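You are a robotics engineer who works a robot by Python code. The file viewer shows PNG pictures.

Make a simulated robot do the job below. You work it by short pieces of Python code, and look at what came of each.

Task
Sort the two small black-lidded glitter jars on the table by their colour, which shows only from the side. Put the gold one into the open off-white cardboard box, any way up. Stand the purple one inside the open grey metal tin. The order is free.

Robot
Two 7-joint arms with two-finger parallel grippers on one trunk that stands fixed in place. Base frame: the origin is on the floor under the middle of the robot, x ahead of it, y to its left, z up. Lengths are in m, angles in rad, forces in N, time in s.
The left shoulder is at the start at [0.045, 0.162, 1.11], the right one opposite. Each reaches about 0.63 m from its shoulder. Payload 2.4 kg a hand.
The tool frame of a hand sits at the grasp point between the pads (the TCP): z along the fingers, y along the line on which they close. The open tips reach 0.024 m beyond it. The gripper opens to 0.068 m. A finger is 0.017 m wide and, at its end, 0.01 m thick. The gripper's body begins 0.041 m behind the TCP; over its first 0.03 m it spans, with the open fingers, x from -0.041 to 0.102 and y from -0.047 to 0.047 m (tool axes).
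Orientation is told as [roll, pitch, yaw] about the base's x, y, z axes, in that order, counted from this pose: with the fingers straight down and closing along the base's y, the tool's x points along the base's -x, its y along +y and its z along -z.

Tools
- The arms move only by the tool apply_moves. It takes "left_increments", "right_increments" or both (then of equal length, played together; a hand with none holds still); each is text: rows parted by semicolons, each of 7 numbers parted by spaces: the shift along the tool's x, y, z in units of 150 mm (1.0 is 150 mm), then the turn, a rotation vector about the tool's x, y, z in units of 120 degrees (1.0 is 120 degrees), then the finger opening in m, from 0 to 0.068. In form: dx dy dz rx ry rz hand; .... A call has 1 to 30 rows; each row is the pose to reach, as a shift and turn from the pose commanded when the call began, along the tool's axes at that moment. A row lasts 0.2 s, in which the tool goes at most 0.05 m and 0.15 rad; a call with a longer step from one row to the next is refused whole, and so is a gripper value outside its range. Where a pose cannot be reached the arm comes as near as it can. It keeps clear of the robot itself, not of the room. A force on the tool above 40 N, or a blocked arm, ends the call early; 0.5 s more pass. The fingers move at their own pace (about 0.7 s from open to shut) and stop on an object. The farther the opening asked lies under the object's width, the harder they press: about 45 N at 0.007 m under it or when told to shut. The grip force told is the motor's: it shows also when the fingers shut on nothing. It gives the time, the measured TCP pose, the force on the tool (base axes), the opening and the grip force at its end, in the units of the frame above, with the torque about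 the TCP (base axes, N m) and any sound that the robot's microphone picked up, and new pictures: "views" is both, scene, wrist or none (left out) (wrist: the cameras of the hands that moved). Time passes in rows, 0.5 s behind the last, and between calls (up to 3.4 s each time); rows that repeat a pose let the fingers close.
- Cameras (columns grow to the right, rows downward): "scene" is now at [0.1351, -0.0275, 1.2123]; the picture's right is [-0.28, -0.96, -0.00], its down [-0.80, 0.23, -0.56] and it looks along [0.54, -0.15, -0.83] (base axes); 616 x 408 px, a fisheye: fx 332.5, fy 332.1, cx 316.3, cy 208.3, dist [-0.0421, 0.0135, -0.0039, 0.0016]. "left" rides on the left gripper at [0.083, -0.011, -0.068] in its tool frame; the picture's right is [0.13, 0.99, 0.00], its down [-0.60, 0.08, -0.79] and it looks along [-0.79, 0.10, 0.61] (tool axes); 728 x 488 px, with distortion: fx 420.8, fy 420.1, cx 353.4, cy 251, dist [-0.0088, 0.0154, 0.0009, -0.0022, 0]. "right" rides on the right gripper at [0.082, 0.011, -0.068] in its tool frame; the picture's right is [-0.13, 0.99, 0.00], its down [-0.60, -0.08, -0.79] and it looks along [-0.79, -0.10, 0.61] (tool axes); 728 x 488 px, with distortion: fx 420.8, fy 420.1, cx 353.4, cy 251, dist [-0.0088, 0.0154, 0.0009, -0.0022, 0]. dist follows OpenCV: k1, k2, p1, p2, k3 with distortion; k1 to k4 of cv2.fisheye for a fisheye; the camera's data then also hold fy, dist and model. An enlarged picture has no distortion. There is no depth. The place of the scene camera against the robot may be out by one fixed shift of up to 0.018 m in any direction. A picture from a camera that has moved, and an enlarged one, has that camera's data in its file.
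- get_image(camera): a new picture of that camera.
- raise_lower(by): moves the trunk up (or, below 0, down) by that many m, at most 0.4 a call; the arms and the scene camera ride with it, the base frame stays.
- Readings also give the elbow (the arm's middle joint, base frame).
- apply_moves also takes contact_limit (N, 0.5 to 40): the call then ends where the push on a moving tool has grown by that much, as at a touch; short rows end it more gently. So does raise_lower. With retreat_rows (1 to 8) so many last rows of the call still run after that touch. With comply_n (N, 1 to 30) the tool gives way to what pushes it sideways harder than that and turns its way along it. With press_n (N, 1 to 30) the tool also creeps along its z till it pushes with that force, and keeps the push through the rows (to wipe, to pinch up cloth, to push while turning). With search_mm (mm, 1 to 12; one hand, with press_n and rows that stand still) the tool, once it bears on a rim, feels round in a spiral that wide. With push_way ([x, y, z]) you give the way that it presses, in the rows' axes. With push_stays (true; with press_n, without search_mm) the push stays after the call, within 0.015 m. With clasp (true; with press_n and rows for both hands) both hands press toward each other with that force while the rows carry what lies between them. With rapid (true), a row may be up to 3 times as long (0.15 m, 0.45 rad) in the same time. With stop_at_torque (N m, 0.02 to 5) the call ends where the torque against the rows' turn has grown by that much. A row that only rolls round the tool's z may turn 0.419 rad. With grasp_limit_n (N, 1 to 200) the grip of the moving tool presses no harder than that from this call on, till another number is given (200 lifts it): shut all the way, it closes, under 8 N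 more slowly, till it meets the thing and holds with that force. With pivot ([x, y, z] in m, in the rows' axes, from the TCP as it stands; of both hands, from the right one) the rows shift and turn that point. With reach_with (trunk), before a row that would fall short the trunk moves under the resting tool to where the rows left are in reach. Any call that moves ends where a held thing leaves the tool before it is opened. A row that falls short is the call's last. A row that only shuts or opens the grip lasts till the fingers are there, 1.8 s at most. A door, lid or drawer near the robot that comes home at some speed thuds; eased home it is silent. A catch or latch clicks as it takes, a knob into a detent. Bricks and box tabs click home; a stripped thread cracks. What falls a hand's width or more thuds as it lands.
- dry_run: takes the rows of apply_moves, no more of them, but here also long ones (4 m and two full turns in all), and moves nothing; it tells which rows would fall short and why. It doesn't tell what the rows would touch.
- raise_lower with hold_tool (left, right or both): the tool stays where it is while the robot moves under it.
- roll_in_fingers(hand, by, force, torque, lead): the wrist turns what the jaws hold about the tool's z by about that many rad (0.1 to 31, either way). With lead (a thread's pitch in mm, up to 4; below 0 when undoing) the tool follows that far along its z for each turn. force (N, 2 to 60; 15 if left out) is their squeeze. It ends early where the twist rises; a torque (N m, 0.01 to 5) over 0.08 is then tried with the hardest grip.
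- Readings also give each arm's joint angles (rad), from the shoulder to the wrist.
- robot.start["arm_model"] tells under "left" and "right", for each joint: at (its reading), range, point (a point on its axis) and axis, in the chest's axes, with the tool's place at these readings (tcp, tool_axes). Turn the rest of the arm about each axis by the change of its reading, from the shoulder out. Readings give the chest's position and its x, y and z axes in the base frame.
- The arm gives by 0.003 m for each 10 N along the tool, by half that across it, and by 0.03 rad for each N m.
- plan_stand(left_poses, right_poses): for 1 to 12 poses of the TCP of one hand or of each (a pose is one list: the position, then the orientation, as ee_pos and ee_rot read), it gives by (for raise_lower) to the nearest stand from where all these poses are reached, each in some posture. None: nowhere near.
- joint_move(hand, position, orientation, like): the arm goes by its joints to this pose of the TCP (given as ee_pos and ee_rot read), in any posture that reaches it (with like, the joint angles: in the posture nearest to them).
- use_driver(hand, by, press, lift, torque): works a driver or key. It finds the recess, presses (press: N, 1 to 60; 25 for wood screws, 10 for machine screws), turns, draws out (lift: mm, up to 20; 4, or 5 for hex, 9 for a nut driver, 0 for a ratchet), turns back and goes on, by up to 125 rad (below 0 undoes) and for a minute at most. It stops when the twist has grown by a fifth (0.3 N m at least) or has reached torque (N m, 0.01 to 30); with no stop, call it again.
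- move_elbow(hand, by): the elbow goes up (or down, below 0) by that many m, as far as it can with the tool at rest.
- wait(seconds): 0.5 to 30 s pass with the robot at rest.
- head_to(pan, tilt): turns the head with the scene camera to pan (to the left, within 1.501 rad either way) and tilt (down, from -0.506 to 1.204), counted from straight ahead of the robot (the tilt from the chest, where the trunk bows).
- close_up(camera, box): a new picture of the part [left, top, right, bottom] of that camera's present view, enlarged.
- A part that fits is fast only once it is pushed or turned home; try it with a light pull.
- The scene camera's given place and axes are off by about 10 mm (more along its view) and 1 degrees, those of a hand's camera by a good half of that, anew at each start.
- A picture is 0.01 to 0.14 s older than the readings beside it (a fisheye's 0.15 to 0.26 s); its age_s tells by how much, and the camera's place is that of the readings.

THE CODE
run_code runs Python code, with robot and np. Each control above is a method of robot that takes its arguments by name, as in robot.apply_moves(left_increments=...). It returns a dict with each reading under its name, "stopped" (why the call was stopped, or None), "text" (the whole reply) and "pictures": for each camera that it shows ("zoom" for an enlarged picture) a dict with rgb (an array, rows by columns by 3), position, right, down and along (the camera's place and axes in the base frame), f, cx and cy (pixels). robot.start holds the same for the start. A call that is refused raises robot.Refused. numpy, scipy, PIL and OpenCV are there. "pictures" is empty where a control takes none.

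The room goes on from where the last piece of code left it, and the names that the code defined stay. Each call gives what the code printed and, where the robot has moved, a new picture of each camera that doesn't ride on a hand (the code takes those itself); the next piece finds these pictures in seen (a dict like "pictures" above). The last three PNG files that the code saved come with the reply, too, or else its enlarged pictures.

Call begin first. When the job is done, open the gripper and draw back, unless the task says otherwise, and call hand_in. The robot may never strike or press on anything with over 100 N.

Request:
begin()

```text
The code runs in /workdir/runs/start0.
time: 0.0
left_ee_pos: [0.326, -0.0353, 1.1751]
left_ee_rot: [0.004, 0.002, 0.0]
left_contact_force: [-0.2, 0.2, -0.2]
left_torque: [0.01, 0.03, -0.02]
left_opening: 0.068
left_grasp_force: 0.1
left_joint angles: [2.208, 0.054, -1.302, 1.192, 2.002, -2.009, 1.311]
left_elbow: [0.2471, 0.1502, 1.2363]
right_ee_pos: [0.28, -0.2861, 1.1599]
right_ee_rot: [0.001, 0.003, 0.002]
right_contact_force: [-0.5, -0.4, 0.9]
right_torque: [0.0, 0.03, -0.01]
right_opening: 0.0679
right_grasp_force: 0.1
right_joint angles: [2.892, 1.126, -2.178, 1.724, 2.122, -2.018, 0.567]
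right_elbow: [0.1028, -0.3677, 1.2199]
trunk travel left (down, up): [-0.325, 0.524]
chest position: [0.0303, -0.0025, 1.1116]
chest axes: [[0.9946, 0.0, -0.104], [0.0002, 1.0, 0.0021], [0.104, -0.0021, 0.9946]]
head pan, tilt: [-0.281, 0.974]
at 0 s; pictures: scene
```

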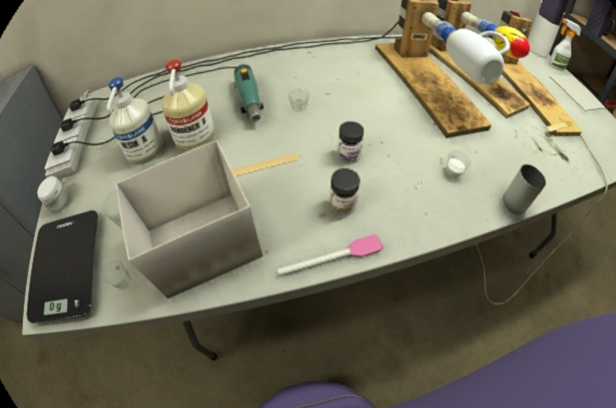

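```python
from PIL import Image
import cv2
print(robot.start.keys())
for k,v in robot.start.items():
    if k not in('pictures','text'): print(k,v)
print({k:{a:b for a,b in v.items() if a!='rgb'} for k,v in robot.start['pictures'].items()})
z=robot.close_up(camera='scene',box=[300,110,400,220])
print(z['text'])
Image.fromarray(z['pictures']['zoom']['rgb']).save('z.png')
for c in ['left','right']:
    r=robot.get_image(camera=c)
    Image.fromarray(r['pictures'][c]['rgb']).save(c+'.png')
    print({a:b for a,b in r['pictures'][c].items() if a!='rgb'})
```

```text
dict_keys(['stopped', 'text', 'time', 'left_ee_pos', 'left_ee_rot', 'left_contact_force', 'left_torque', 'left_opening', 'left_grasp_force', 'left_joint angles', 'left_elbow', 'right_ee_pos', 'right_ee_rot', 'right_contact_force', 'right_torque', 'right_opening', 'right_grasp_force', 'right_joint angles', 'right_elbow', 'trunk travel left (down, up)', 'chest position', 'chest axes', 'head pan, tilt', 'pictures', 'arm_model'])
stopped None
time 0.0
left_ee_pos [0.326, -0.0353, 1.1751]
left_ee_rot [0.004, 0.002, 0.0]
left_contact_force [-0.2, 0.2, -0.2]
left_torque [0.01, 0.03, -0.02]
left_opening 0.068
left_grasp_force 0.1
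left_joint angles [2.208, 0.054, -1.302, 1.192, 2.002, -2.009, 1.311]
left_elbow [0.2471, 0.1502, 1.2363]
right_ee_pos [0.28, -0.2861, 1.1599]
right_ee_rot [0.001, 0.003, 0.002]
right_contact_force [-0.5, -0.4, 0.9]
right_torque [0.0, 0.03, -0.01]
right_opening 0.0679
right_grasp_force 0.1
right_joint angles [2.892, 1.126, -2.178, 1.724, 2.122, -2.018, 0.567]
right_elbow [0.1028, -0.3677, 1.2199]
trunk travel left (down, up) [-0.325, 0.524]
chest position [0.0303, -0.0025, 1.1116]
chest axes [[0.9946, 0.0, -0.104], [0.0002, 1.0, 0.0021], [0.104, -0.0021, 0.9946]]
head pan, tilt [-0.281, 0.974]
arm_model {'left': {'at': [2.20784, 0.05376, -1.30132, 1.19223, 2.00154, -2.0094, 1.31022], 'range': [[-1.15192, 2.96706], [-0.40143, 2.56563], [-2.56563, 2.56563], [0.03491, 2.51327], [-2.86234, 2.86234], [-2.00713, 2.00713], [-3.00197, 3.00197]], 'point': [[0.0151, 0.1034, -0.0002], [0.0151, 0.1645, -0.0004], [0.0726, 0.1685, 0.0425], [0.2034, 0.1524, 0.149], [0.2372, 0.1013, 0.1929], [0.2651, -0.0298, 0.2604], [0.271, -0.03, 0.2057]], 'axis': [[-0.0002, -1.0, 0.0021], [-0.5983, 0.0018, 0.8013], [-0.8001, -0.0547, -0.5973], [0.5881, -0.2675, -0.7633], [-0.1861, 0.8737, -0.4495], [-0.9608, -0.2576, -0.103], [-0.1073, 0.0026, 0.9942]], 'slides': [False, False, False, False, False, False, False], 'tcp': [0.2829, -0.0303, 0.0953], 'tool_axes': [[-0.9942, 0.0, -0.1073], [0.0003, 1.0, -0.0026], [0.1073, -0.0026, -0.9942]]}, 'right': {'at': [2.89131, 1.12574, -2.17887, 1.72369, 2.12215, -2.01673, 0.56706], 'range': [[-1.15192, 2.96706], [-0.40143, 2.56563], [-2.56563, 2.56563], [0.03491, 2.51327], [-2.86234, 2.86234], [-2.00713, 2.00713], [-3.00197, 3.00197]], 'point': [[0.0151, -0.0988, 0.0002], [0.0151, -0.1599, 0.0003], [0.0226, -0.2246, 0.0304], [0.0593, -0.3663, 0.1158], [0.1151, -0.3538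, 0.1649], [0.2217, -0.2806, 0.2412], [0.2276, -0.2809, 0.1865]], 'axis': [[-0.0002, -1.0, 0.0021], [0.9699, -0.0007, -0.2434], [0.1046, -0.9018, 0.4194], [-0.6706, 0.2475, 0.6993], [0.7099, 0.4876, 0.5082], [0.5346, -0.8428, 0.0618], [0.1074, -0.0048, -0.9942]], 'slides': [False, False, False, False, False, False, False], 'tcp': [0.2395, -0.2814, 0.0761], 'tool_axes': [[-0.9942, -0.0012, -0.1074], [-0.0007, 1.0, -0.0049], [0.1074, -0.0048, -0.9942]]}}
{'scene': {'position': array([ 0.1351, -0.0275,  1.2123]), 'right': array([-2.782e-01, -9.605e-01, -8.000e-04]), 'down': array([-0.7972,  0.2314, -0.5576]), 'along': array([ 0.5358, -0.1545, -0.8301]), 'f': 332.5, 'cx': 316.3, 'cy': 208.3, 'fy': 332.1, 'dist': array([-0.0421,  0.0135, -0.0039,  0.0016]), 'model': 'fisheye', 'age_s': 0.203}, 'right': {'position': array([ 0.1974, -0.2749,  1.2282]), 'right': array([ 0.1288,  0.9916, -0.0019]), 'down': array([ 0.6057, -0.0771,  0.792 ]), 'along': array([ 0.7852, -0.1032, -0.6106]), 'f': 420.8, 'cx': 353.4, 'cy': 251.0, 'fy': 420.1, 'dist': array([-0.0088,  0.0154,  0.0009, -0.0022,  0.    ]), 'model': 'radial', 'age_s': 0.034}, 'left': {'position': array([ 0.2433, -0.0457,  1.2432]), 'right': array([-0.1296,  0.9915,  0.0018]), 'down': array([0.6052, 0.0776, 0.7923]), 'along': array([ 0.7855,  0.1038, -0.6101]), 'f': 420.8, 'cx': 353.4, 'cy': 251.0, 'fy': 420.1, 'dist': array([-0.0088,  0.0154,  0.0009, -0.0022,  0.    ]), 'model': 'radial', 'age_s': 0.041}}
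5.29 times; it has an f, cx and cy of its own
{'position': array([ 0.2433, -0.0457,  1.2432]), 'right': array([-0.1296,  0.9915,  0.0018]), 'down': array([0.6052, 0.0776, 0.7923]), 'along': array([ 0.7855,  0.1038, -0.6101]), 'f': 420.8, 'cx': 353.4, 'cy': 251.0, 'fy': 420.1, 'dist': array([-0.0088,  0.0154,  0.0009, -0.0022,  0.    ]), 'model': 'radial', 'age_s': 0.041}
{'position': array([ 0.1974, -0.2749,  1.2282]), 'right': array([ 0.1288,  0.9916, -0.0019]), 'down': array([ 0.6057, -0.0771,  0.792 ]), 'along': array([ 0.7852, -0.1032, -0.6106]), 'f': 420.8, 'cx': 353.4, 'cy': 251.0, 'fy': 420.1, 'dist': array([-0.0088,  0.0154,  0.0009, -0.0022,  0.    ]), 'model': 'radial', 'age_s': 0.034}
at 0 s; pictures: z.png, left.png, right.png
```

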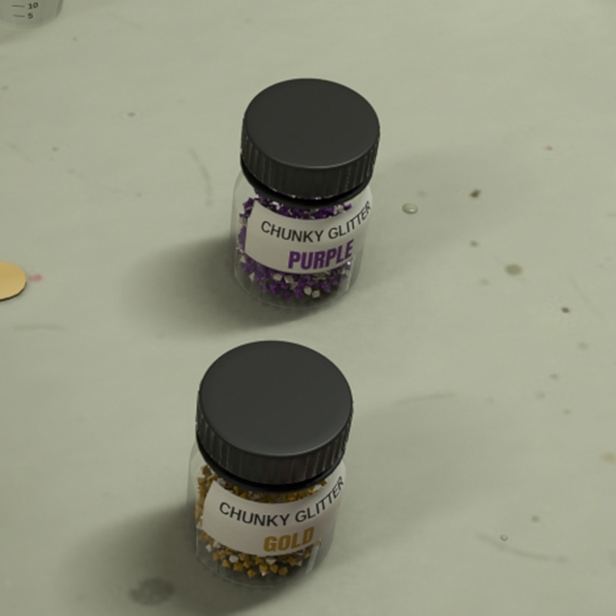

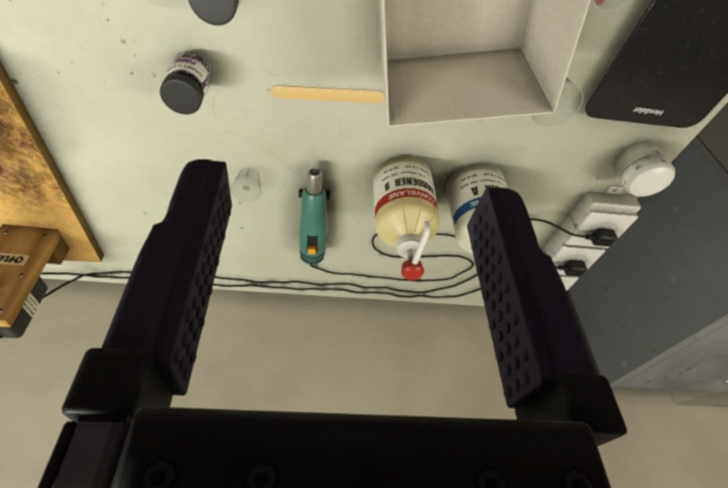

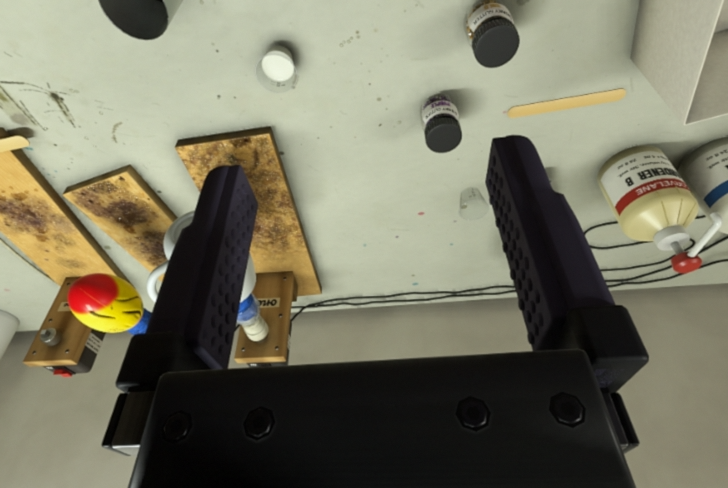

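```python
from scipy.spatial.transform import Rotation as Rot
def ray(p,u,v):
    K=np.array([[p['f'],0,p['cx']],[0,p.get('fy',p['f']),p['cy']],[0,0,1.]])
    pt=np.array([[[u,v]]],float)
    m=p.get('model')
    if m=='fisheye': x,y=cv2.fisheye.undistortPoints(pt,K,np.array(p['dist'],float))[0,0]
    elif p.get('dist') is not None: x,y=cv2.undistortPoints(pt,K,np.array(p['dist'],float))[0,0]
    else: x,y=(u-p['cx'])/p['f'],(v-p['cy'])/p.get('fy',p['f'])
    d=x*np.array(p['right'])+y*np.array(p['down'])+np.array(p['along'])
    return np.array(p['position'],float),d/np.linalg.norm(d)
def proj(p,X):
    X=np.atleast_2d(X)-np.array(p['position'])
    c=np.stack([X@np.array(p['right']),X@np.array(p['down']),X@np.array(p['along'])],1)
    K=np.array([[p['f'],0,p['cx']],[0,p.get('fy',p['f']),p['cy']],[0,0,1.]])
    m=p.get('model')
    if m=='fisheye': return cv2.fisheye.projectPoints(c[None],np.zeros(3),np.zeros(3),K,np.array(p['dist'],float))[0][0]
    D=np.array(p['dist'],float) if p.get('dist') is not None else np.zeros(5)
    return cv2.projectPoints(c,np.zeros(3),np.zeros(3),K,D)[0][:,0]
def tri(*obs):
    A=np.zeros((3,3));b=np.zeros(3);rs=[]
    for p,u,v in obs:
        o,d=ray(p,u,v);M=np.eye(3)-np.outer(d,d);A+=M;b+=M@o;rs.append((o,M))
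    X=np.linalg.solve(A,b)
    return X,[float(np.linalg.norm(M@(X-o))) for o,M in rs]
def onz(p,u,v,z):
    o,d=ray(p,u,v);return o+d*(z-o[2])/d[2]
np.set_printoptions(precision=4,suppress=True)
S0=robot.start['pictures']['scene'];L0=robot.get_image(camera='left')['pictures']['left'];R0=robot.get_image(camera='right')['pictures']['right']
Z0=z['pictures']['zoom']
print('purple lid',tri((Z0,311,122),(L0,181,94),(R0,443,134)), tri((L0,181,94),(R0,443,134)))
print('gold lid',tri((Z0,274,397),(R0,495,43)))
print('stick end',tri((S0,298,157),(L0,272,92),(R0,506,112)),tri((L0,272,92),(R0,506,112)))
print('box corner far right top',tri((S0,217,140),(L0,389,124),(R0,686,123)))
print('box corner far left top',tri((S0,117,183),(L0,555,112)))
for nm,b in [('tin',[480,140,570,230]),('box',[100,125,280,305])]:
    zz=robot.close_up(camera='scene',box=b)['pictures']['zoom'];globals()['Z'+nm]=zz
    Image.fromarray(zz['rgb']).save(nm+'.png')
```

```text
purple lid (array([ 0.5322, -0.207 ,  0.8099]), [0.006648304488908512, 0.004666710765868312, 0.009114438734918169]) (array([ 0.5396, -0.2073,  0.7945]), [0.005432020157603708, 0.005432020157603898])
gold lid (array([ 0.4218, -0.1606,  0.8157]), [0.007254738090953956, 0.007254738090954088])
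stick end (array([ 0.5618, -0.1131,  0.7369]), [0.004505063030467951, 0.004623987692084312, 0.008051833485799366]) (array([ 0.5678, -0.1112,  0.7243]), [0.005632644754175985, 0.0056326447541756785])
box corner far right top (array([0.4921, 0.0189, 0.8836]), [0.008165439970659204, 0.0049351805273103976, 0.009489131895949535])
box corner far left top (array([0.4373, 0.1601, 0.9183]), [0.0008948302167935105, 0.0008948302167935068])
at 0 s; pictures: tin.png, box.png
```

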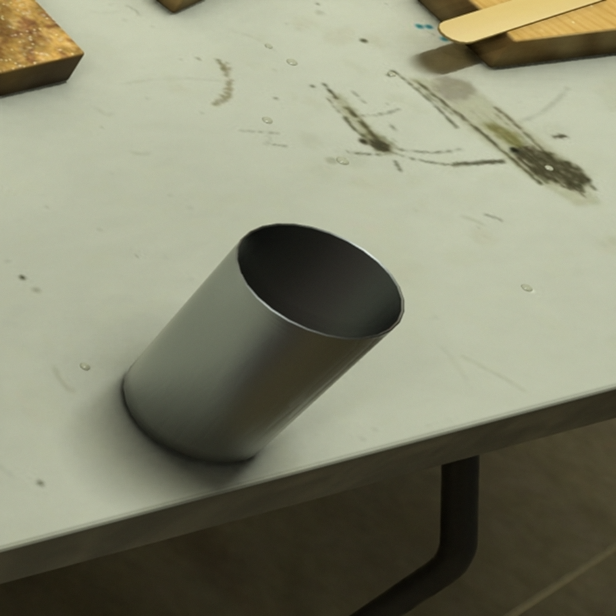

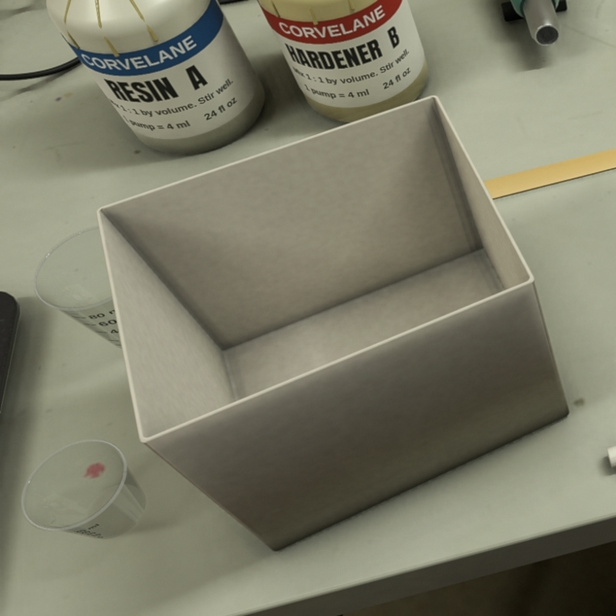

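```python
for zt in [0.73,0.74,0.75]:
    print(zt,'tin bottom',[onz(Ztin,u,v,zt) for u,v in [(123,390),(150,440),(200,462),(252,456)]])
    print('  box bottom',[onz(Zbox,u,v,zt) for u,v in [(276,550),(568,412)]])
for zt in [0.82,0.84,0.86]:
    P=np.array([onz(Ztin,u,v,zt) for u,v in [(238,256),(280,224),(360,250),(404,305),(355,338),(280,313)]])
    A=np.c_[2*P[:,:2],np.ones(len(P))];s=np.linalg.lstsq(A,(P[:,:2]**2).sum(1),rcond=None)[0]
    print(zt,s[:2],2*np.sqrt(s[2]+s[0]**2+s[1]**2))
for zt in [0.86,0.88,0.9]:
    print(zt,[onz(Zbox,u,v,zt) for u,v in [(99,210),(436,97),(533,281),(143,442)]])
RD=np.diag([-1.,1,-1])
def Rof(rpy): return Rot.from_euler('xyz',rpy).as_matrix()@RD
def rpyof(R): return Rot.from_matrix(R@RD).as_euler('xyz')
last=dict(robot.start)
def upd(r):
    for k,v in r.items():
        if k not in('pictures',): last[k]=v
    return r
def pose(h): return np.array(last[h+'_ee_pos']),Rof(last[h+'_ee_rot'])
def rows_to(h,pos,rpy=None,grip=None,step=0.03,rstep=0.1,extra=0):
    p0,R0_=pose(h)
    R1=R0_ if rpy is None else Rof(rpy)
    d=R0_.T@(np.array(pos)-p0); rv=Rot.from_matrix(R0_.T@R1).as_rotvec()
    n=int(max(1,np.ceil(np.linalg.norm(d)/step),np.ceil(np.linalg.norm(rv)/rstep)))
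    g=G[h] if grip is None else grip
    rows=[np.r_[d*(i/n)/0.15,rv*(i/n)/np.radians(120),g] for i in range(1,n+1)]
    rows+= [rows[-1]]*extra
    return ';'.join(' '.join('%.5f'%x for x in r) for r in rows),g
G={'left':0.068,'right':0.068}
def show(r,h):
    print('t',r['time'],'stopped',r['stopped'],'pos',r[h+'_ee_pos'],'rot',r[h+'_ee_rot'],'F',r[h+'_contact_force'],'T',r[h+'_torque'],'open',r[h+'_opening'],'gf',r[h+'_grasp_force'])
def go(h,pos,rpy=None,grip=None,step=0.03,rstep=0.1,extra=0,**kw):
    s,g=rows_to(h,pos,rpy,grip,step,rstep,extra)
    r=upd(robot.apply_moves(**{h+'_increments':s},**kw));G[h]=g
    show(r,h);return r
def dry(h,pos,rpy=None):
    s,g=rows_to(h,pos,rpy)
    print(robot.dry_run(**{h+'_increments':s})['text'])
def pic(c,name=None):
    p=robot.get_image(camera=c)['pictures'][c]
    if name: Image.fromarray(p['rgb']).save(name+'.png')
    return p
def zoom(c,box,name=None):
    p=robot.close_up(camera=c,box=[int(b) for b in box])['pictures']['zoom']
    if name: Image.fromarray(p['rgb']).save(name+'.png')
    return p
dry('right',[0.25,-0.42,1.0],[0,0,0])
dry('right',[0.30,-0.25,0.95],[0,0,0])
dry('right',[0.53,-0.207,0.80],[0,0,0])
dry('right',[0.42,-0.16,0.80],[0,0,0])
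dry('right',[0.40,0.08,0.95],[0,0,0])
```

```text
0.73 tin bottom [array([ 0.3627, -0.4863,  0.73  ]), array([ 0.3361, -0.4809,  0.73  ]), array([ 0.3202, -0.4945,  0.73  ]), array([ 0.3166, -0.5183,  0.73  ])]
  box bottom [array([0.3441, 0.162 , 0.73  ]), array([ 0.3815, -0.0082,  0.73  ])]
0.74 tin bottom [array([ 0.358 , -0.4768,  0.74  ]), array([ 0.332 , -0.4715,  0.74  ]), array([ 0.3164, -0.4849,  0.74  ]), array([ 0.3128, -0.5081,  0.74  ])]
  box bottom [array([0.3398, 0.1581, 0.74  ]), array([ 0.3764, -0.0086,  0.74  ])]
0.75 tin bottom [array([ 0.3533, -0.4673,  0.75  ]), array([ 0.3278, -0.4621,  0.75  ]), array([ 0.3126, -0.4752,  0.75  ]), array([ 0.3091, -0.4979,  0.75  ])]
  box bottom [array([0.3355, 0.1541, 0.75  ]), array([ 0.3713, -0.009 ,  0.75  ])]
0.82 [ 0.3445 -0.5066] 0.057438038687583924
0.84 [ 0.3339 -0.4822] 0.054509767533482675
0.86 [ 0.3232 -0.4578] 0.05158149637939843
0.86 [array([0.4942, 0.196 , 0.86  ]), array([0.5282, 0.021 , 0.86  ]), array([ 0.3885, -0.0104,  0.86  ]), array([0.3522, 0.1655, 0.86  ])]
0.88 [array([0.4738, 0.1833, 0.88  ]), array([0.5059, 0.0183, 0.88  ]), array([ 0.3741, -0.0113,  0.88  ]), array([0.3399, 0.1545, 0.88  ])]
0.9 [array([0.4534, 0.1706, 0.9   ]), array([0.4836, 0.0155, 0.9   ]), array([ 0.3597, -0.0123,  0.9   ]), array([0.3275, 0.1436, 0.9   ])]
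right hand would fall short: row 4, 5, 6, 7, 8 (row 4: joint 1, 6 at its end (1 is at the shoulder); short by 0.017 m and 0.0 rad; another posture of the arm reaches the last pose; with reach_with the robot looks for a place from which the rows are in reach)
every row is in reach
right hand would fall short: row 14, 15 (row 14: the arm is stretched; short by 0.029 m and 0.0 rad; the last pose is in reach with the trunk moved by -0.15 m; with reach_with the robot looks for a place from which the rows are in reach)
every row is in reach
right hand would fall short: row 7, 8, 9, 10, 11, 12, 13, 14, 15 (row 7: the arm would meet the other arm; short by 0.006 m and 0.0 rad; another posture of the arm reaches the last pose; with reach_with the robot looks for a place from which the rows are in reach)
at 0 s; pictures: scene
```

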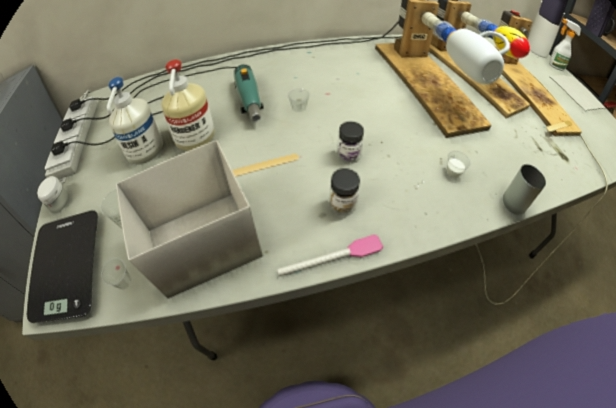

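```python
print({a:b for a,b in Z0.items() if a!='rgb'})
go('right',[0.30,-0.25,0.98],[0,0,0])
A1=pic('right','A1')
print(last['right_joint angles'],last['right_elbow'],last['chest position'])
dry('right',[0.33,-0.33,0.98],[0,0,-1.2])
dry('right',[0.33,-0.33,0.98],[0,0,-1.57])
```

```text
{'position': array([ 0.1351, -0.0275,  1.2123]), 'right': array([-0.2782, -0.9605, -0.0008]), 'down': array([-0.7972,  0.2314, -0.5576]), 'along': array([ 0.5358, -0.1545, -0.8301]), 'f': 1758.6, 'cx': 117.7, 'cy': 552.2, 'age_s': 0.203}
t 2.4 stopped None pos [0.3, -0.2511, 0.9826] rot [-0.004, -0.003, 0.001] F [0.2, -0.1, 0.2] T [0.01, 0.0, 0.01] open 0.0679 gf 0.1
[2.346, 1.295, -2.154, 2.136, 1.745, -1.538, 0.787] [0.1223, -0.3846, 1.1547] [0.0305, -0.0024, 1.1117]
every row is in reach
every row is in reach
at 2 s; pictures: scene, A1.png
```

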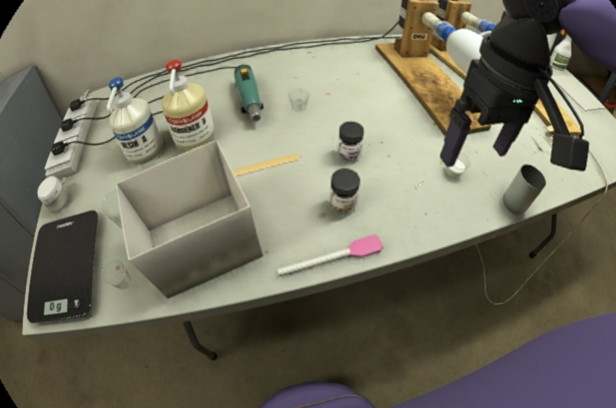

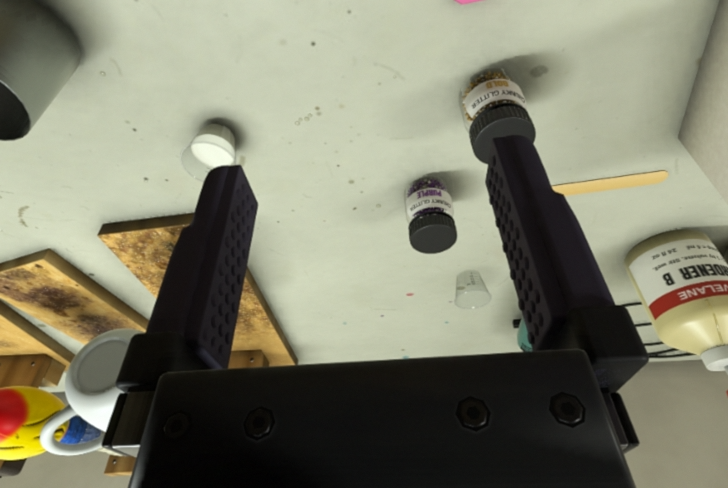

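```python
A1z=zoom('right',[370,160,490,280],'A1z')
go('right',[0.33,-0.33,0.98],[0,0,-1.57])
A2=pic('right','A2')
print(last['right_joint angles'],last['right_elbow'],last['chest position'])
```

```text
t 6.0 stopped None pos [0.3301, -0.3286, 0.9786] rot [-0.005, 0.002, -1.577] F [0.3, 0.6, -0.7] T [0.01, -0.02, 0.03] open 0.0679 gf 0.0
[2.25, 1.354, -2.094, 1.798, 1.696, -1.587, 1.988] [0.1129, -0.3913, 1.1397] [0.0305, -0.0028, 1.1117]
at 6 s; pictures: scene, A1z.png, A2.png
```

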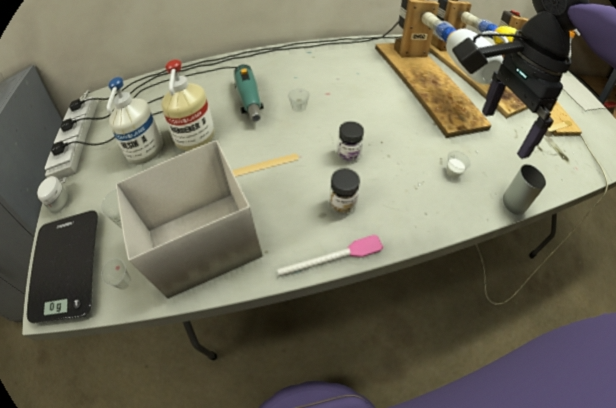

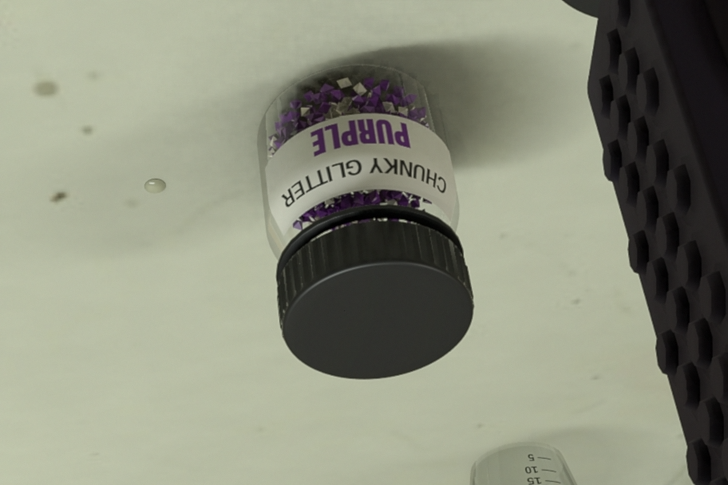

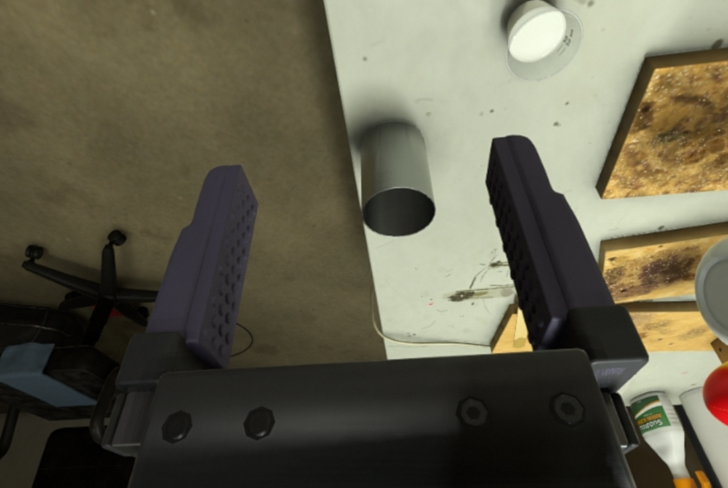

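```python
A2z=zoom('right',[320,105,480,250],'A2z')
go('right',[0.33,-0.40,0.90],[0,0,-1.57],extra=1)
A3=pic('right','A3')
print(proj(A3,[[0.335,-0.49,0.83],[0.335,-0.49,0.74]]))
```

```text
t 7.6 stopped None pos [0.3291, -0.4007, 0.8986] rot [0.005, -0.006, -1.563] F [0.1, -0.1, 0.3] T [-0.01, 0.0, 0.02] open 0.0679 gf 0.1
[[383.8274 243.7439]
 [376.821  136.107 ]]
at 8 s; pictures: scene, A2z.png, A3.png
```

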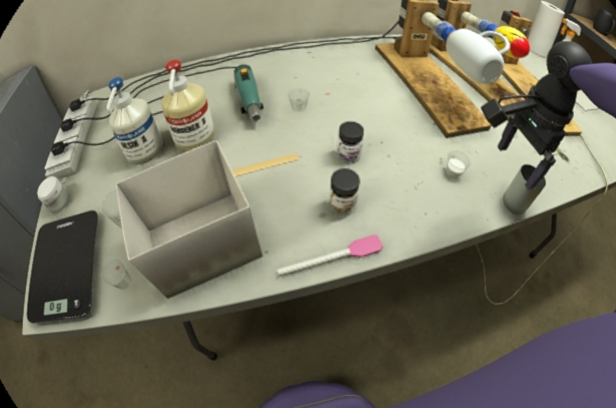

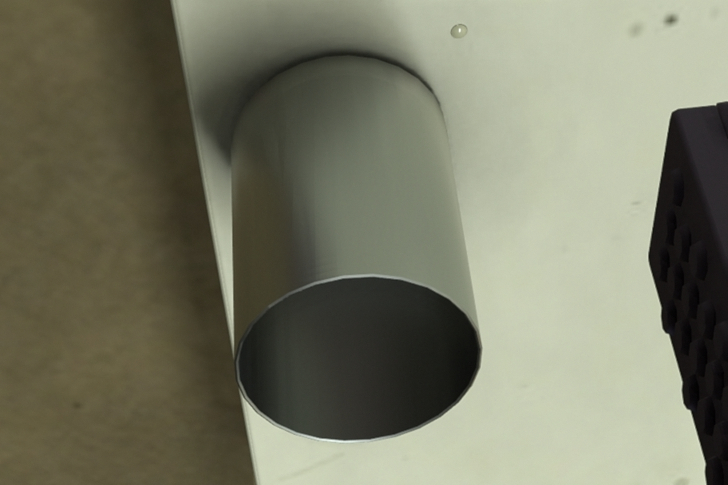

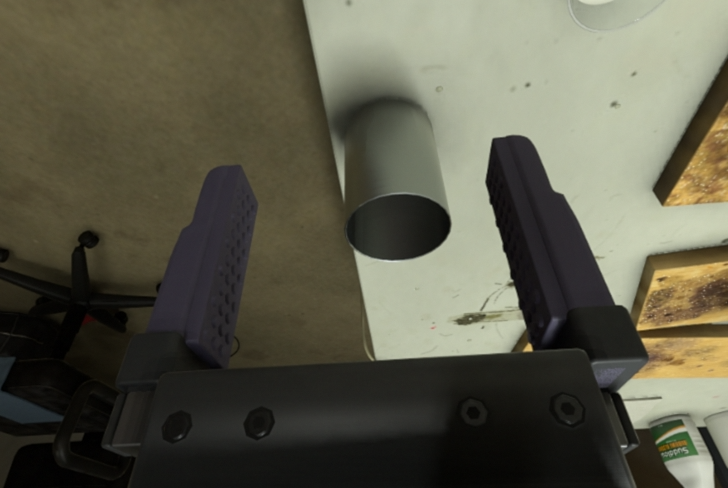

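```python
A3z=zoom('right',[300,80,500,280],'A3z')
go('right',[0.335,-0.46,0.93],[0,0,-1.57],extra=1)
A4=pic('right','A4')
A4z=zoom('right',[300,0,500,200],'A4z')
dry('right',[0.30,-0.47,0.93],[0,0,-0.5])
dry('right',[0.27,-0.49,0.93],[0,0,0])
```

```text
t 8.7 stopped None pos [0.3371, -0.4609, 0.9306] rot [0.002, 0.005, -1.571] F [-0.8, -0.4, -0.5] T [0.01, 0.01, -0.03] open 0.0679 gf 0.0
every row is in reach
every row is in reach
at 9 s; pictures: scene, A3z.png, A4.png, A4z.png
```

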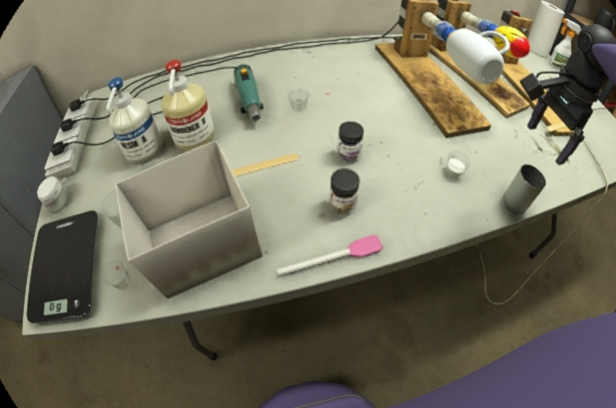

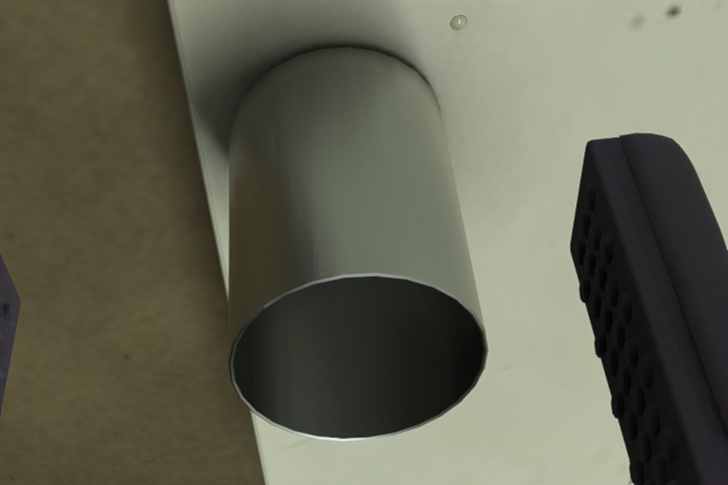

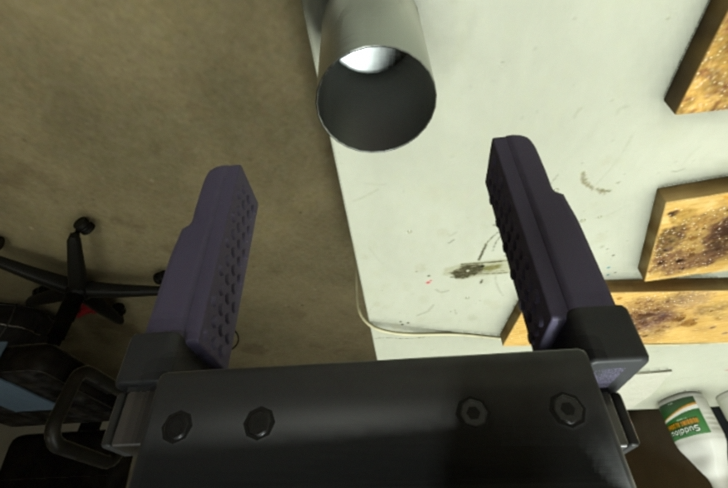

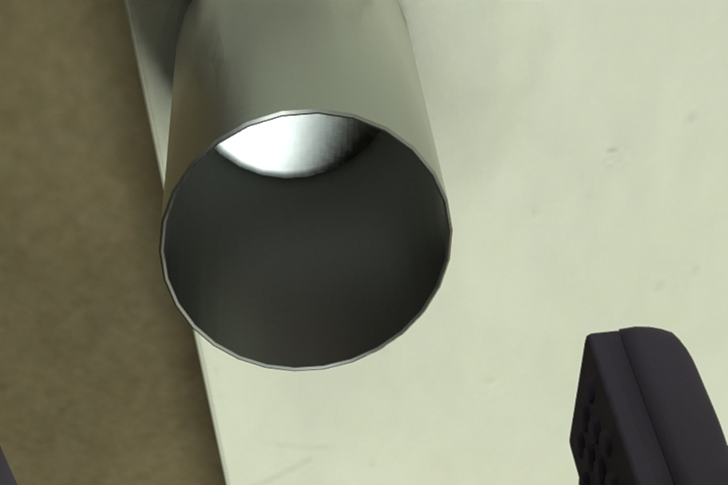

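```python
go('right',[0.30,-0.46,0.93],[0,0,-0.7],extra=1)
A5=pic('right','A5')
A5z=zoom('right',[260,0,500,220])
go('right',[0.27,-0.47,0.92],[0,0,0],extra=1)
A6=pic('right','A6')
A6z=zoom('right',[220,20,460,240],'A6z')
```

```text
t 10.9 stopped None pos [0.299, -0.4591, 0.9306] rot [0.0, 0.001, -0.697] F [-0.1, -1.1, 0.1] T [0.0, 0.0, 0.03] open 0.0679 gf 0.2
t 12.7 stopped None pos [0.2698, -0.4689, 0.9197] rot [-0.001, 0.003, -0.003] F [0.0, -0.4, 0.0] T [0.0, 0.01, -0.04] open 0.0679 gf 0.1
at 13 s; pictures: scene, A5.png, A6.png, A6z.png
```

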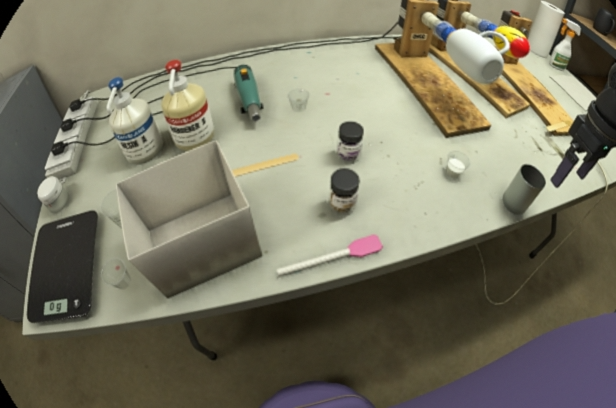

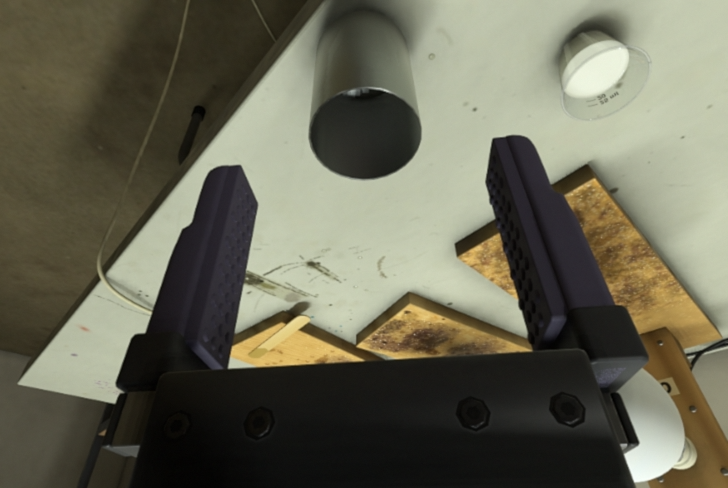

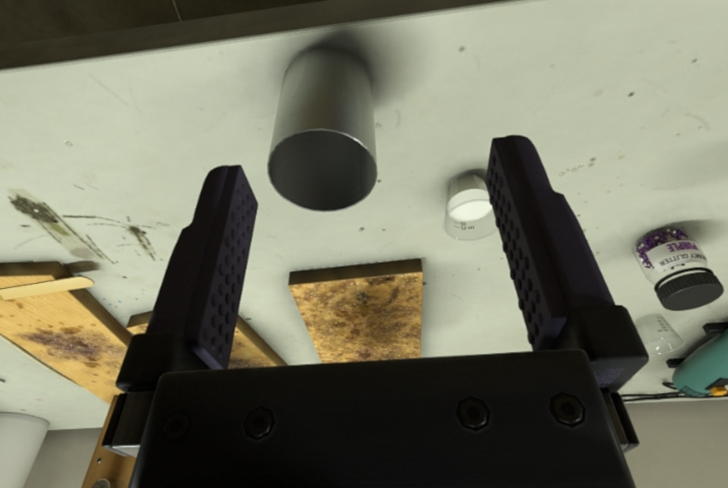

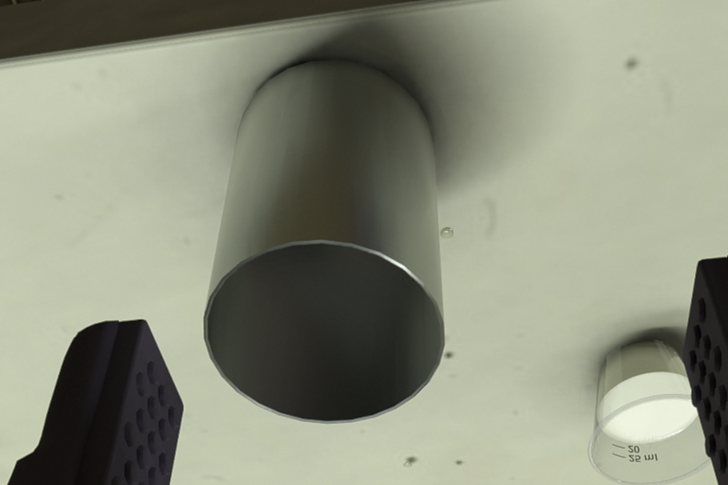

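```python
from scipy.ndimage import map_coordinates, gaussian_filter
from scipy.optimize import least_squares
def edge_pts(p,ell,rng=8,sign=1,n=72):
    g=gaussian_filter(p['rgb'].astype(float).mean(2),0.8)
    (cx,cy),(a,b),ang=ell;a/=2;b/=2;t=np.radians(ang)
    Rm=np.array([[np.cos(t),-np.sin(t)],[np.sin(t),np.cos(t)]]);out=[]
    for th in np.linspace(0,2*np.pi,n,endpoint=False):
        q=Rm@np.array([a*np.cos(th),b*np.sin(th)])+[cx,cy]
        nn=Rm@np.array([np.cos(th)/a,np.sin(th)/b]);nn/=np.linalg.norm(nn)
        s=np.arange(-rng,rng+.01,.25);P=q+s[:,None]*nn
        v=map_coordinates(g,[P[:,1],P[:,0]],order=1);dv=sign*np.gradient(v)
        i=dv.argmax()
        if dv[i]>1.0 and 0<i<len(s)-1: out.append(P[i])
    return np.array(out)
def fe(pts): return cv2.fitEllipse(np.array(pts,np.float32))
Image.fromarray(A5z['rgb']).save('A5z.png')
init={'A2z':[(238,368),(360,277),(480,350),(350,439),(275,305),(440,297)],
'A3z':[(233,365),(365,277),(484,350),(350,436),(275,302),(440,293)],
'A4z':[(164,245),(310,114),(448,232),(300,367),(215,148),(400,141)],
'A6z':[(208,325),(320,244),(441,335),(330,419),(245,266),(405,270)]}
rim={}
for k,v in init.items():
    p=globals()[k];e=edge_pts(p,fe(v));e=edge_pts(p,fe(e),4);rim[k]=e
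# A5z from A5 pixels
q=[proj(A5z,sum(np.array(ray(A5,u,v))*np.array([[1],[0.2]])))[0] for u,v in [(310,133),(365,88),(420,133),(365,178),(326,101),(404,101)]]
e=edge_pts(A5z,fe(q));rim['A5z']=edge_pts(A5z,fe(e),4)
ims=[]
for k,e in rim.items():
    im=globals()[k]['rgb'].copy()
    for u,v in e: cv2.circle(im,(int(round(u)),int(round(v))),1,(255,0,0),-1)
    ims.append(cv2.resize(im,(728,485)))
Image.fromarray(np.vstack([np.hstack(ims[:2]),np.hstack(ims[2:4]),np.hstack([ims[4],ims[4]*0])])).save('rims.png')
```

```text
at 13 s; pictures: A5z.png, rims.png
```

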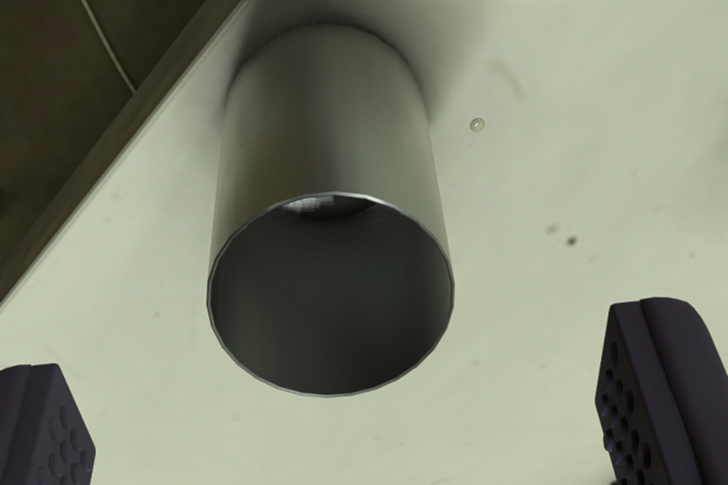

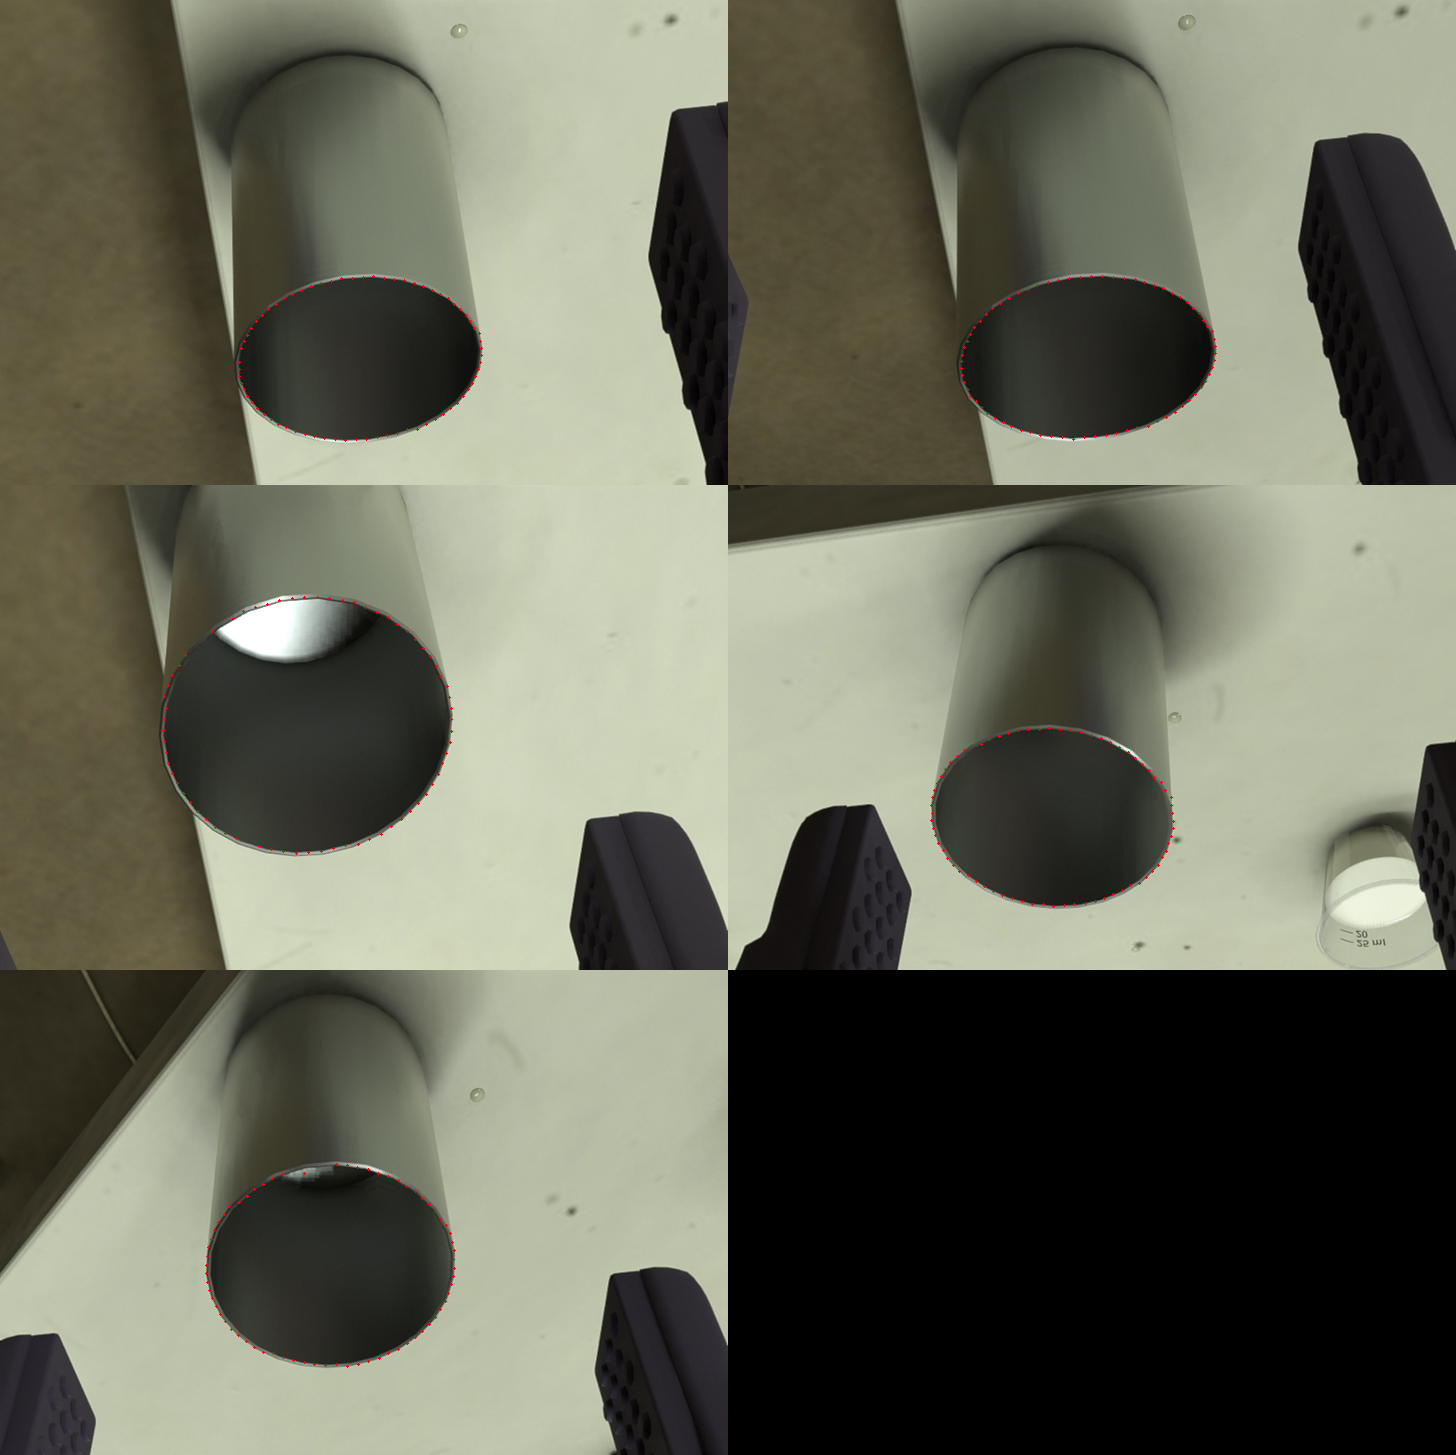

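```python
def corr(p,c):
    M=np.stack([p['right'],p['down'],p['along']],1).astype(float)
    q=dict(p);q['position']=np.array(p['position'])+M@c[:3]
    M2=M@Rot.from_rotvec(c[3:6]).as_matrix()
    q['right'],q['down'],q['along']=M2.T
    return q
marks={'D':[(A2z,459,31),(A3z,458.5,22),(A6z,447,232),(A5z,477.5,125)],
'S1':[(A2z,671,20),(A3z,673,12),(A6z,448,355),(A5z,572,241)],
'S2':[(A6z,631,64),(A3,348,3),(A1,313,44)],
'pink':[(A2,432,304),(A3,434,326),(A4,429,282)],
'stick':[(R0,506,112)],
}
del marks['stick']
marks['pink2']=[(R0,420,213),(A1,410,294)]
def rays(p,e):
    return np.array([ray(p,u,v)[1] for u,v in e])
def res(x):
    c=x[:6];cx,cy,cz,r,zt=x[6:11];out=[]
    for k,e in rim.items():
        p=corr(globals()[k],c)
        xy=(e-[p['cx'],p['cy']])/p['f'];d=xy[:,:1]*p['right']+xy[:,1:]*p['down']+p['along']
        X=p['position']+d*((cz-p['position'][2])/d[:,2])[:,None]
        out+=list((np.hypot(X[:,0]-cx,X[:,1]-cy)-r)/0.0015)
    for i,(k,obs) in enumerate(marks.items()):
        X=np.r_[x[11+2*i:13+2*i],zt]
        for p,u,v in obs:
            o,d=ray(corr(p,c),u,v);w=X-o;out+=list((w-d*(w@d))/0.0006)
    out+=list(c[:3]/0.005)+list(c[3:]/0.008)
    return np.array(out)
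x0=np.r_[np.zeros(6),0.34,-0.48,0.83,0.027,0.74,np.concatenate([onz(*o[0],0.74)[:2] for o in marks.values()])]
sol=least_squares(res,x0,loss='soft_l1',x_scale=0.01)
print(sol.x[:6],sol.x[6:11],sol.cost);J=sol.jac;print(np.sqrt(np.diag(np.linalg.inv(J.T@J)))[:11])
rr=res(sol.x);n=sum(len(e) for e in rim.values());print(rr[:n].std()*1.5,rr[n:].round(1))
C=sol.x[:6];ZT=sol.x[10]
```

```text
[-0.0029  0.0017  0.0004  0.0118 -0.0029 -0.0003] [ 0.3401 -0.4993  0.8121  0.0294  0.7258] 319.23295464996556
[0.0007 0.0041 0.0033 0.0019 0.0021 0.0034 0.0003 0.0002 0.0052 0.0001
 0.0053]
0.73478061740905 [  -0.2    0.1   -0.1   -0.1   -0.4    0.3    0.1   -0.7    0.1    0.3
    1.4   -0.2   -0.4   -0.1   -0.1   -0.3   -0.4    0.2    0.2   -0.3
    0.2    0.6    1.1    0.2    0.4    0.2    0.2    2.     0.9   -0.4
  -73.6 -192.1   -3.    -0.4    0.3   -0.5    0.8   -1.8    3.7   -0.3
    0.3   -0.5    0.5    3.5    0.8   -0.7   -3.7   -1.2   -0.6    0.3
    0.1    1.5   -0.4   -0. ]
at 13 s; pictures: none, as the robot has not moved
```

```python
marks['S2']=[(A6z,631,64),(A1,313,44)]
print(onz(corr(A6z,C),631,64,ZT),onz(corr(A1,C),313,44,ZT),onz(corr(A3,C),348,3,ZT))
del marks['S2']
x0=np.r_[np.zeros(6),0.34,-0.5,0.81,0.029,0.73,np.concatenate([onz(*o[0],0.73)[:2] for o in marks.values()])]
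sol=least_squares(res,x0,loss='soft_l1',x_scale=0.01)
print(sol.x[:6],sol.x[6:11],sol.cost);C=sol.x[:6];ZT=sol.x[10]
go('right',[0.36,-0.30,0.93],[0,0,0.3],extra=1)
go('right',[0.44,-0.27,0.88],[0,0,0.6],extra=1)
B1=pic('right','B1')
print(proj(corr(B1,C),[[0.535,-0.207,0.795],[0.535,-0.207,0.726]]))
```

```text
[ 0.3239 -0.4104  0.7258] [ 0.3692 -0.2952  0.7258] [ 0.323  -0.4109  0.7258]
[-0.0033  0.0011  0.0014  0.0109 -0.001  -0.0012] [ 0.3401 -0.4993  0.8116  0.0293  0.7252] 50.6743469861279
t 14.7 stopped None pos [0.3582, -0.3005, 0.9296] rot [0.004, -0.003, 0.298] F [0.3, -0.3, 1.3] T [0.0, 0.02, -0.01] open 0.0679 gf 0.1
t 16.1 stopped None pos [0.4412, -0.2694, 0.879] rot [0.001, 0.002, 0.599] F [-1.2, -0.6, 0.0] T [0.02, 0.01, 0.02] open 0.0679 gf 0.1
[[380.9177 251.5531]
 [377.0391 173.1512]]
at 16 s; pictures: scene, B1.png
```

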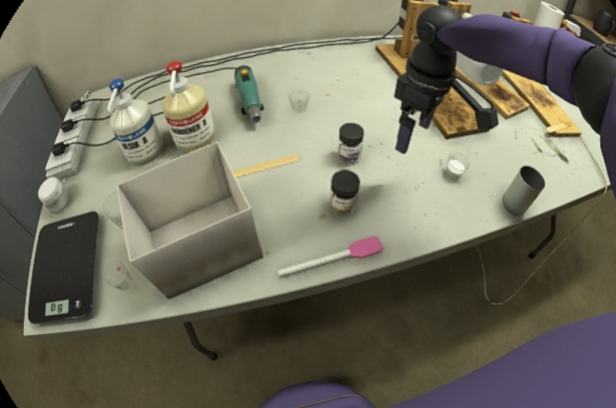

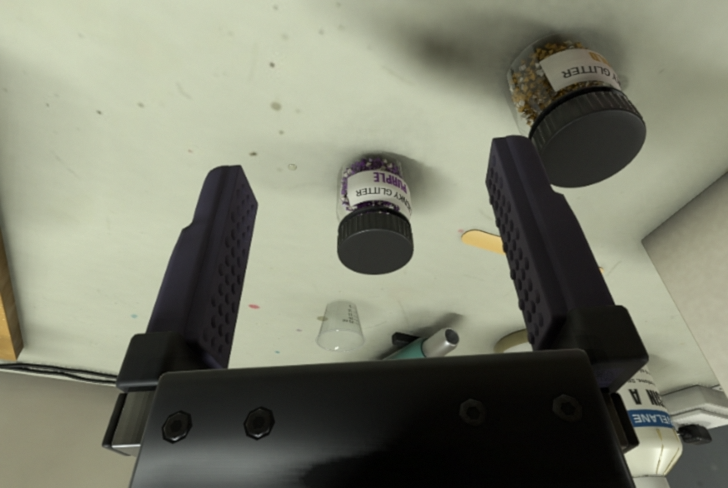

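```python
B1z=zoom('right',[280,145,470,285],'B1z')
B1g=zoom('right',[450,20,700,200],'B1g')
B1m=zoom('right',[180,0,420,180],'B1m')
```

```text
at 16 s; pictures: B1z.png, B1g.png, B1m.png
```

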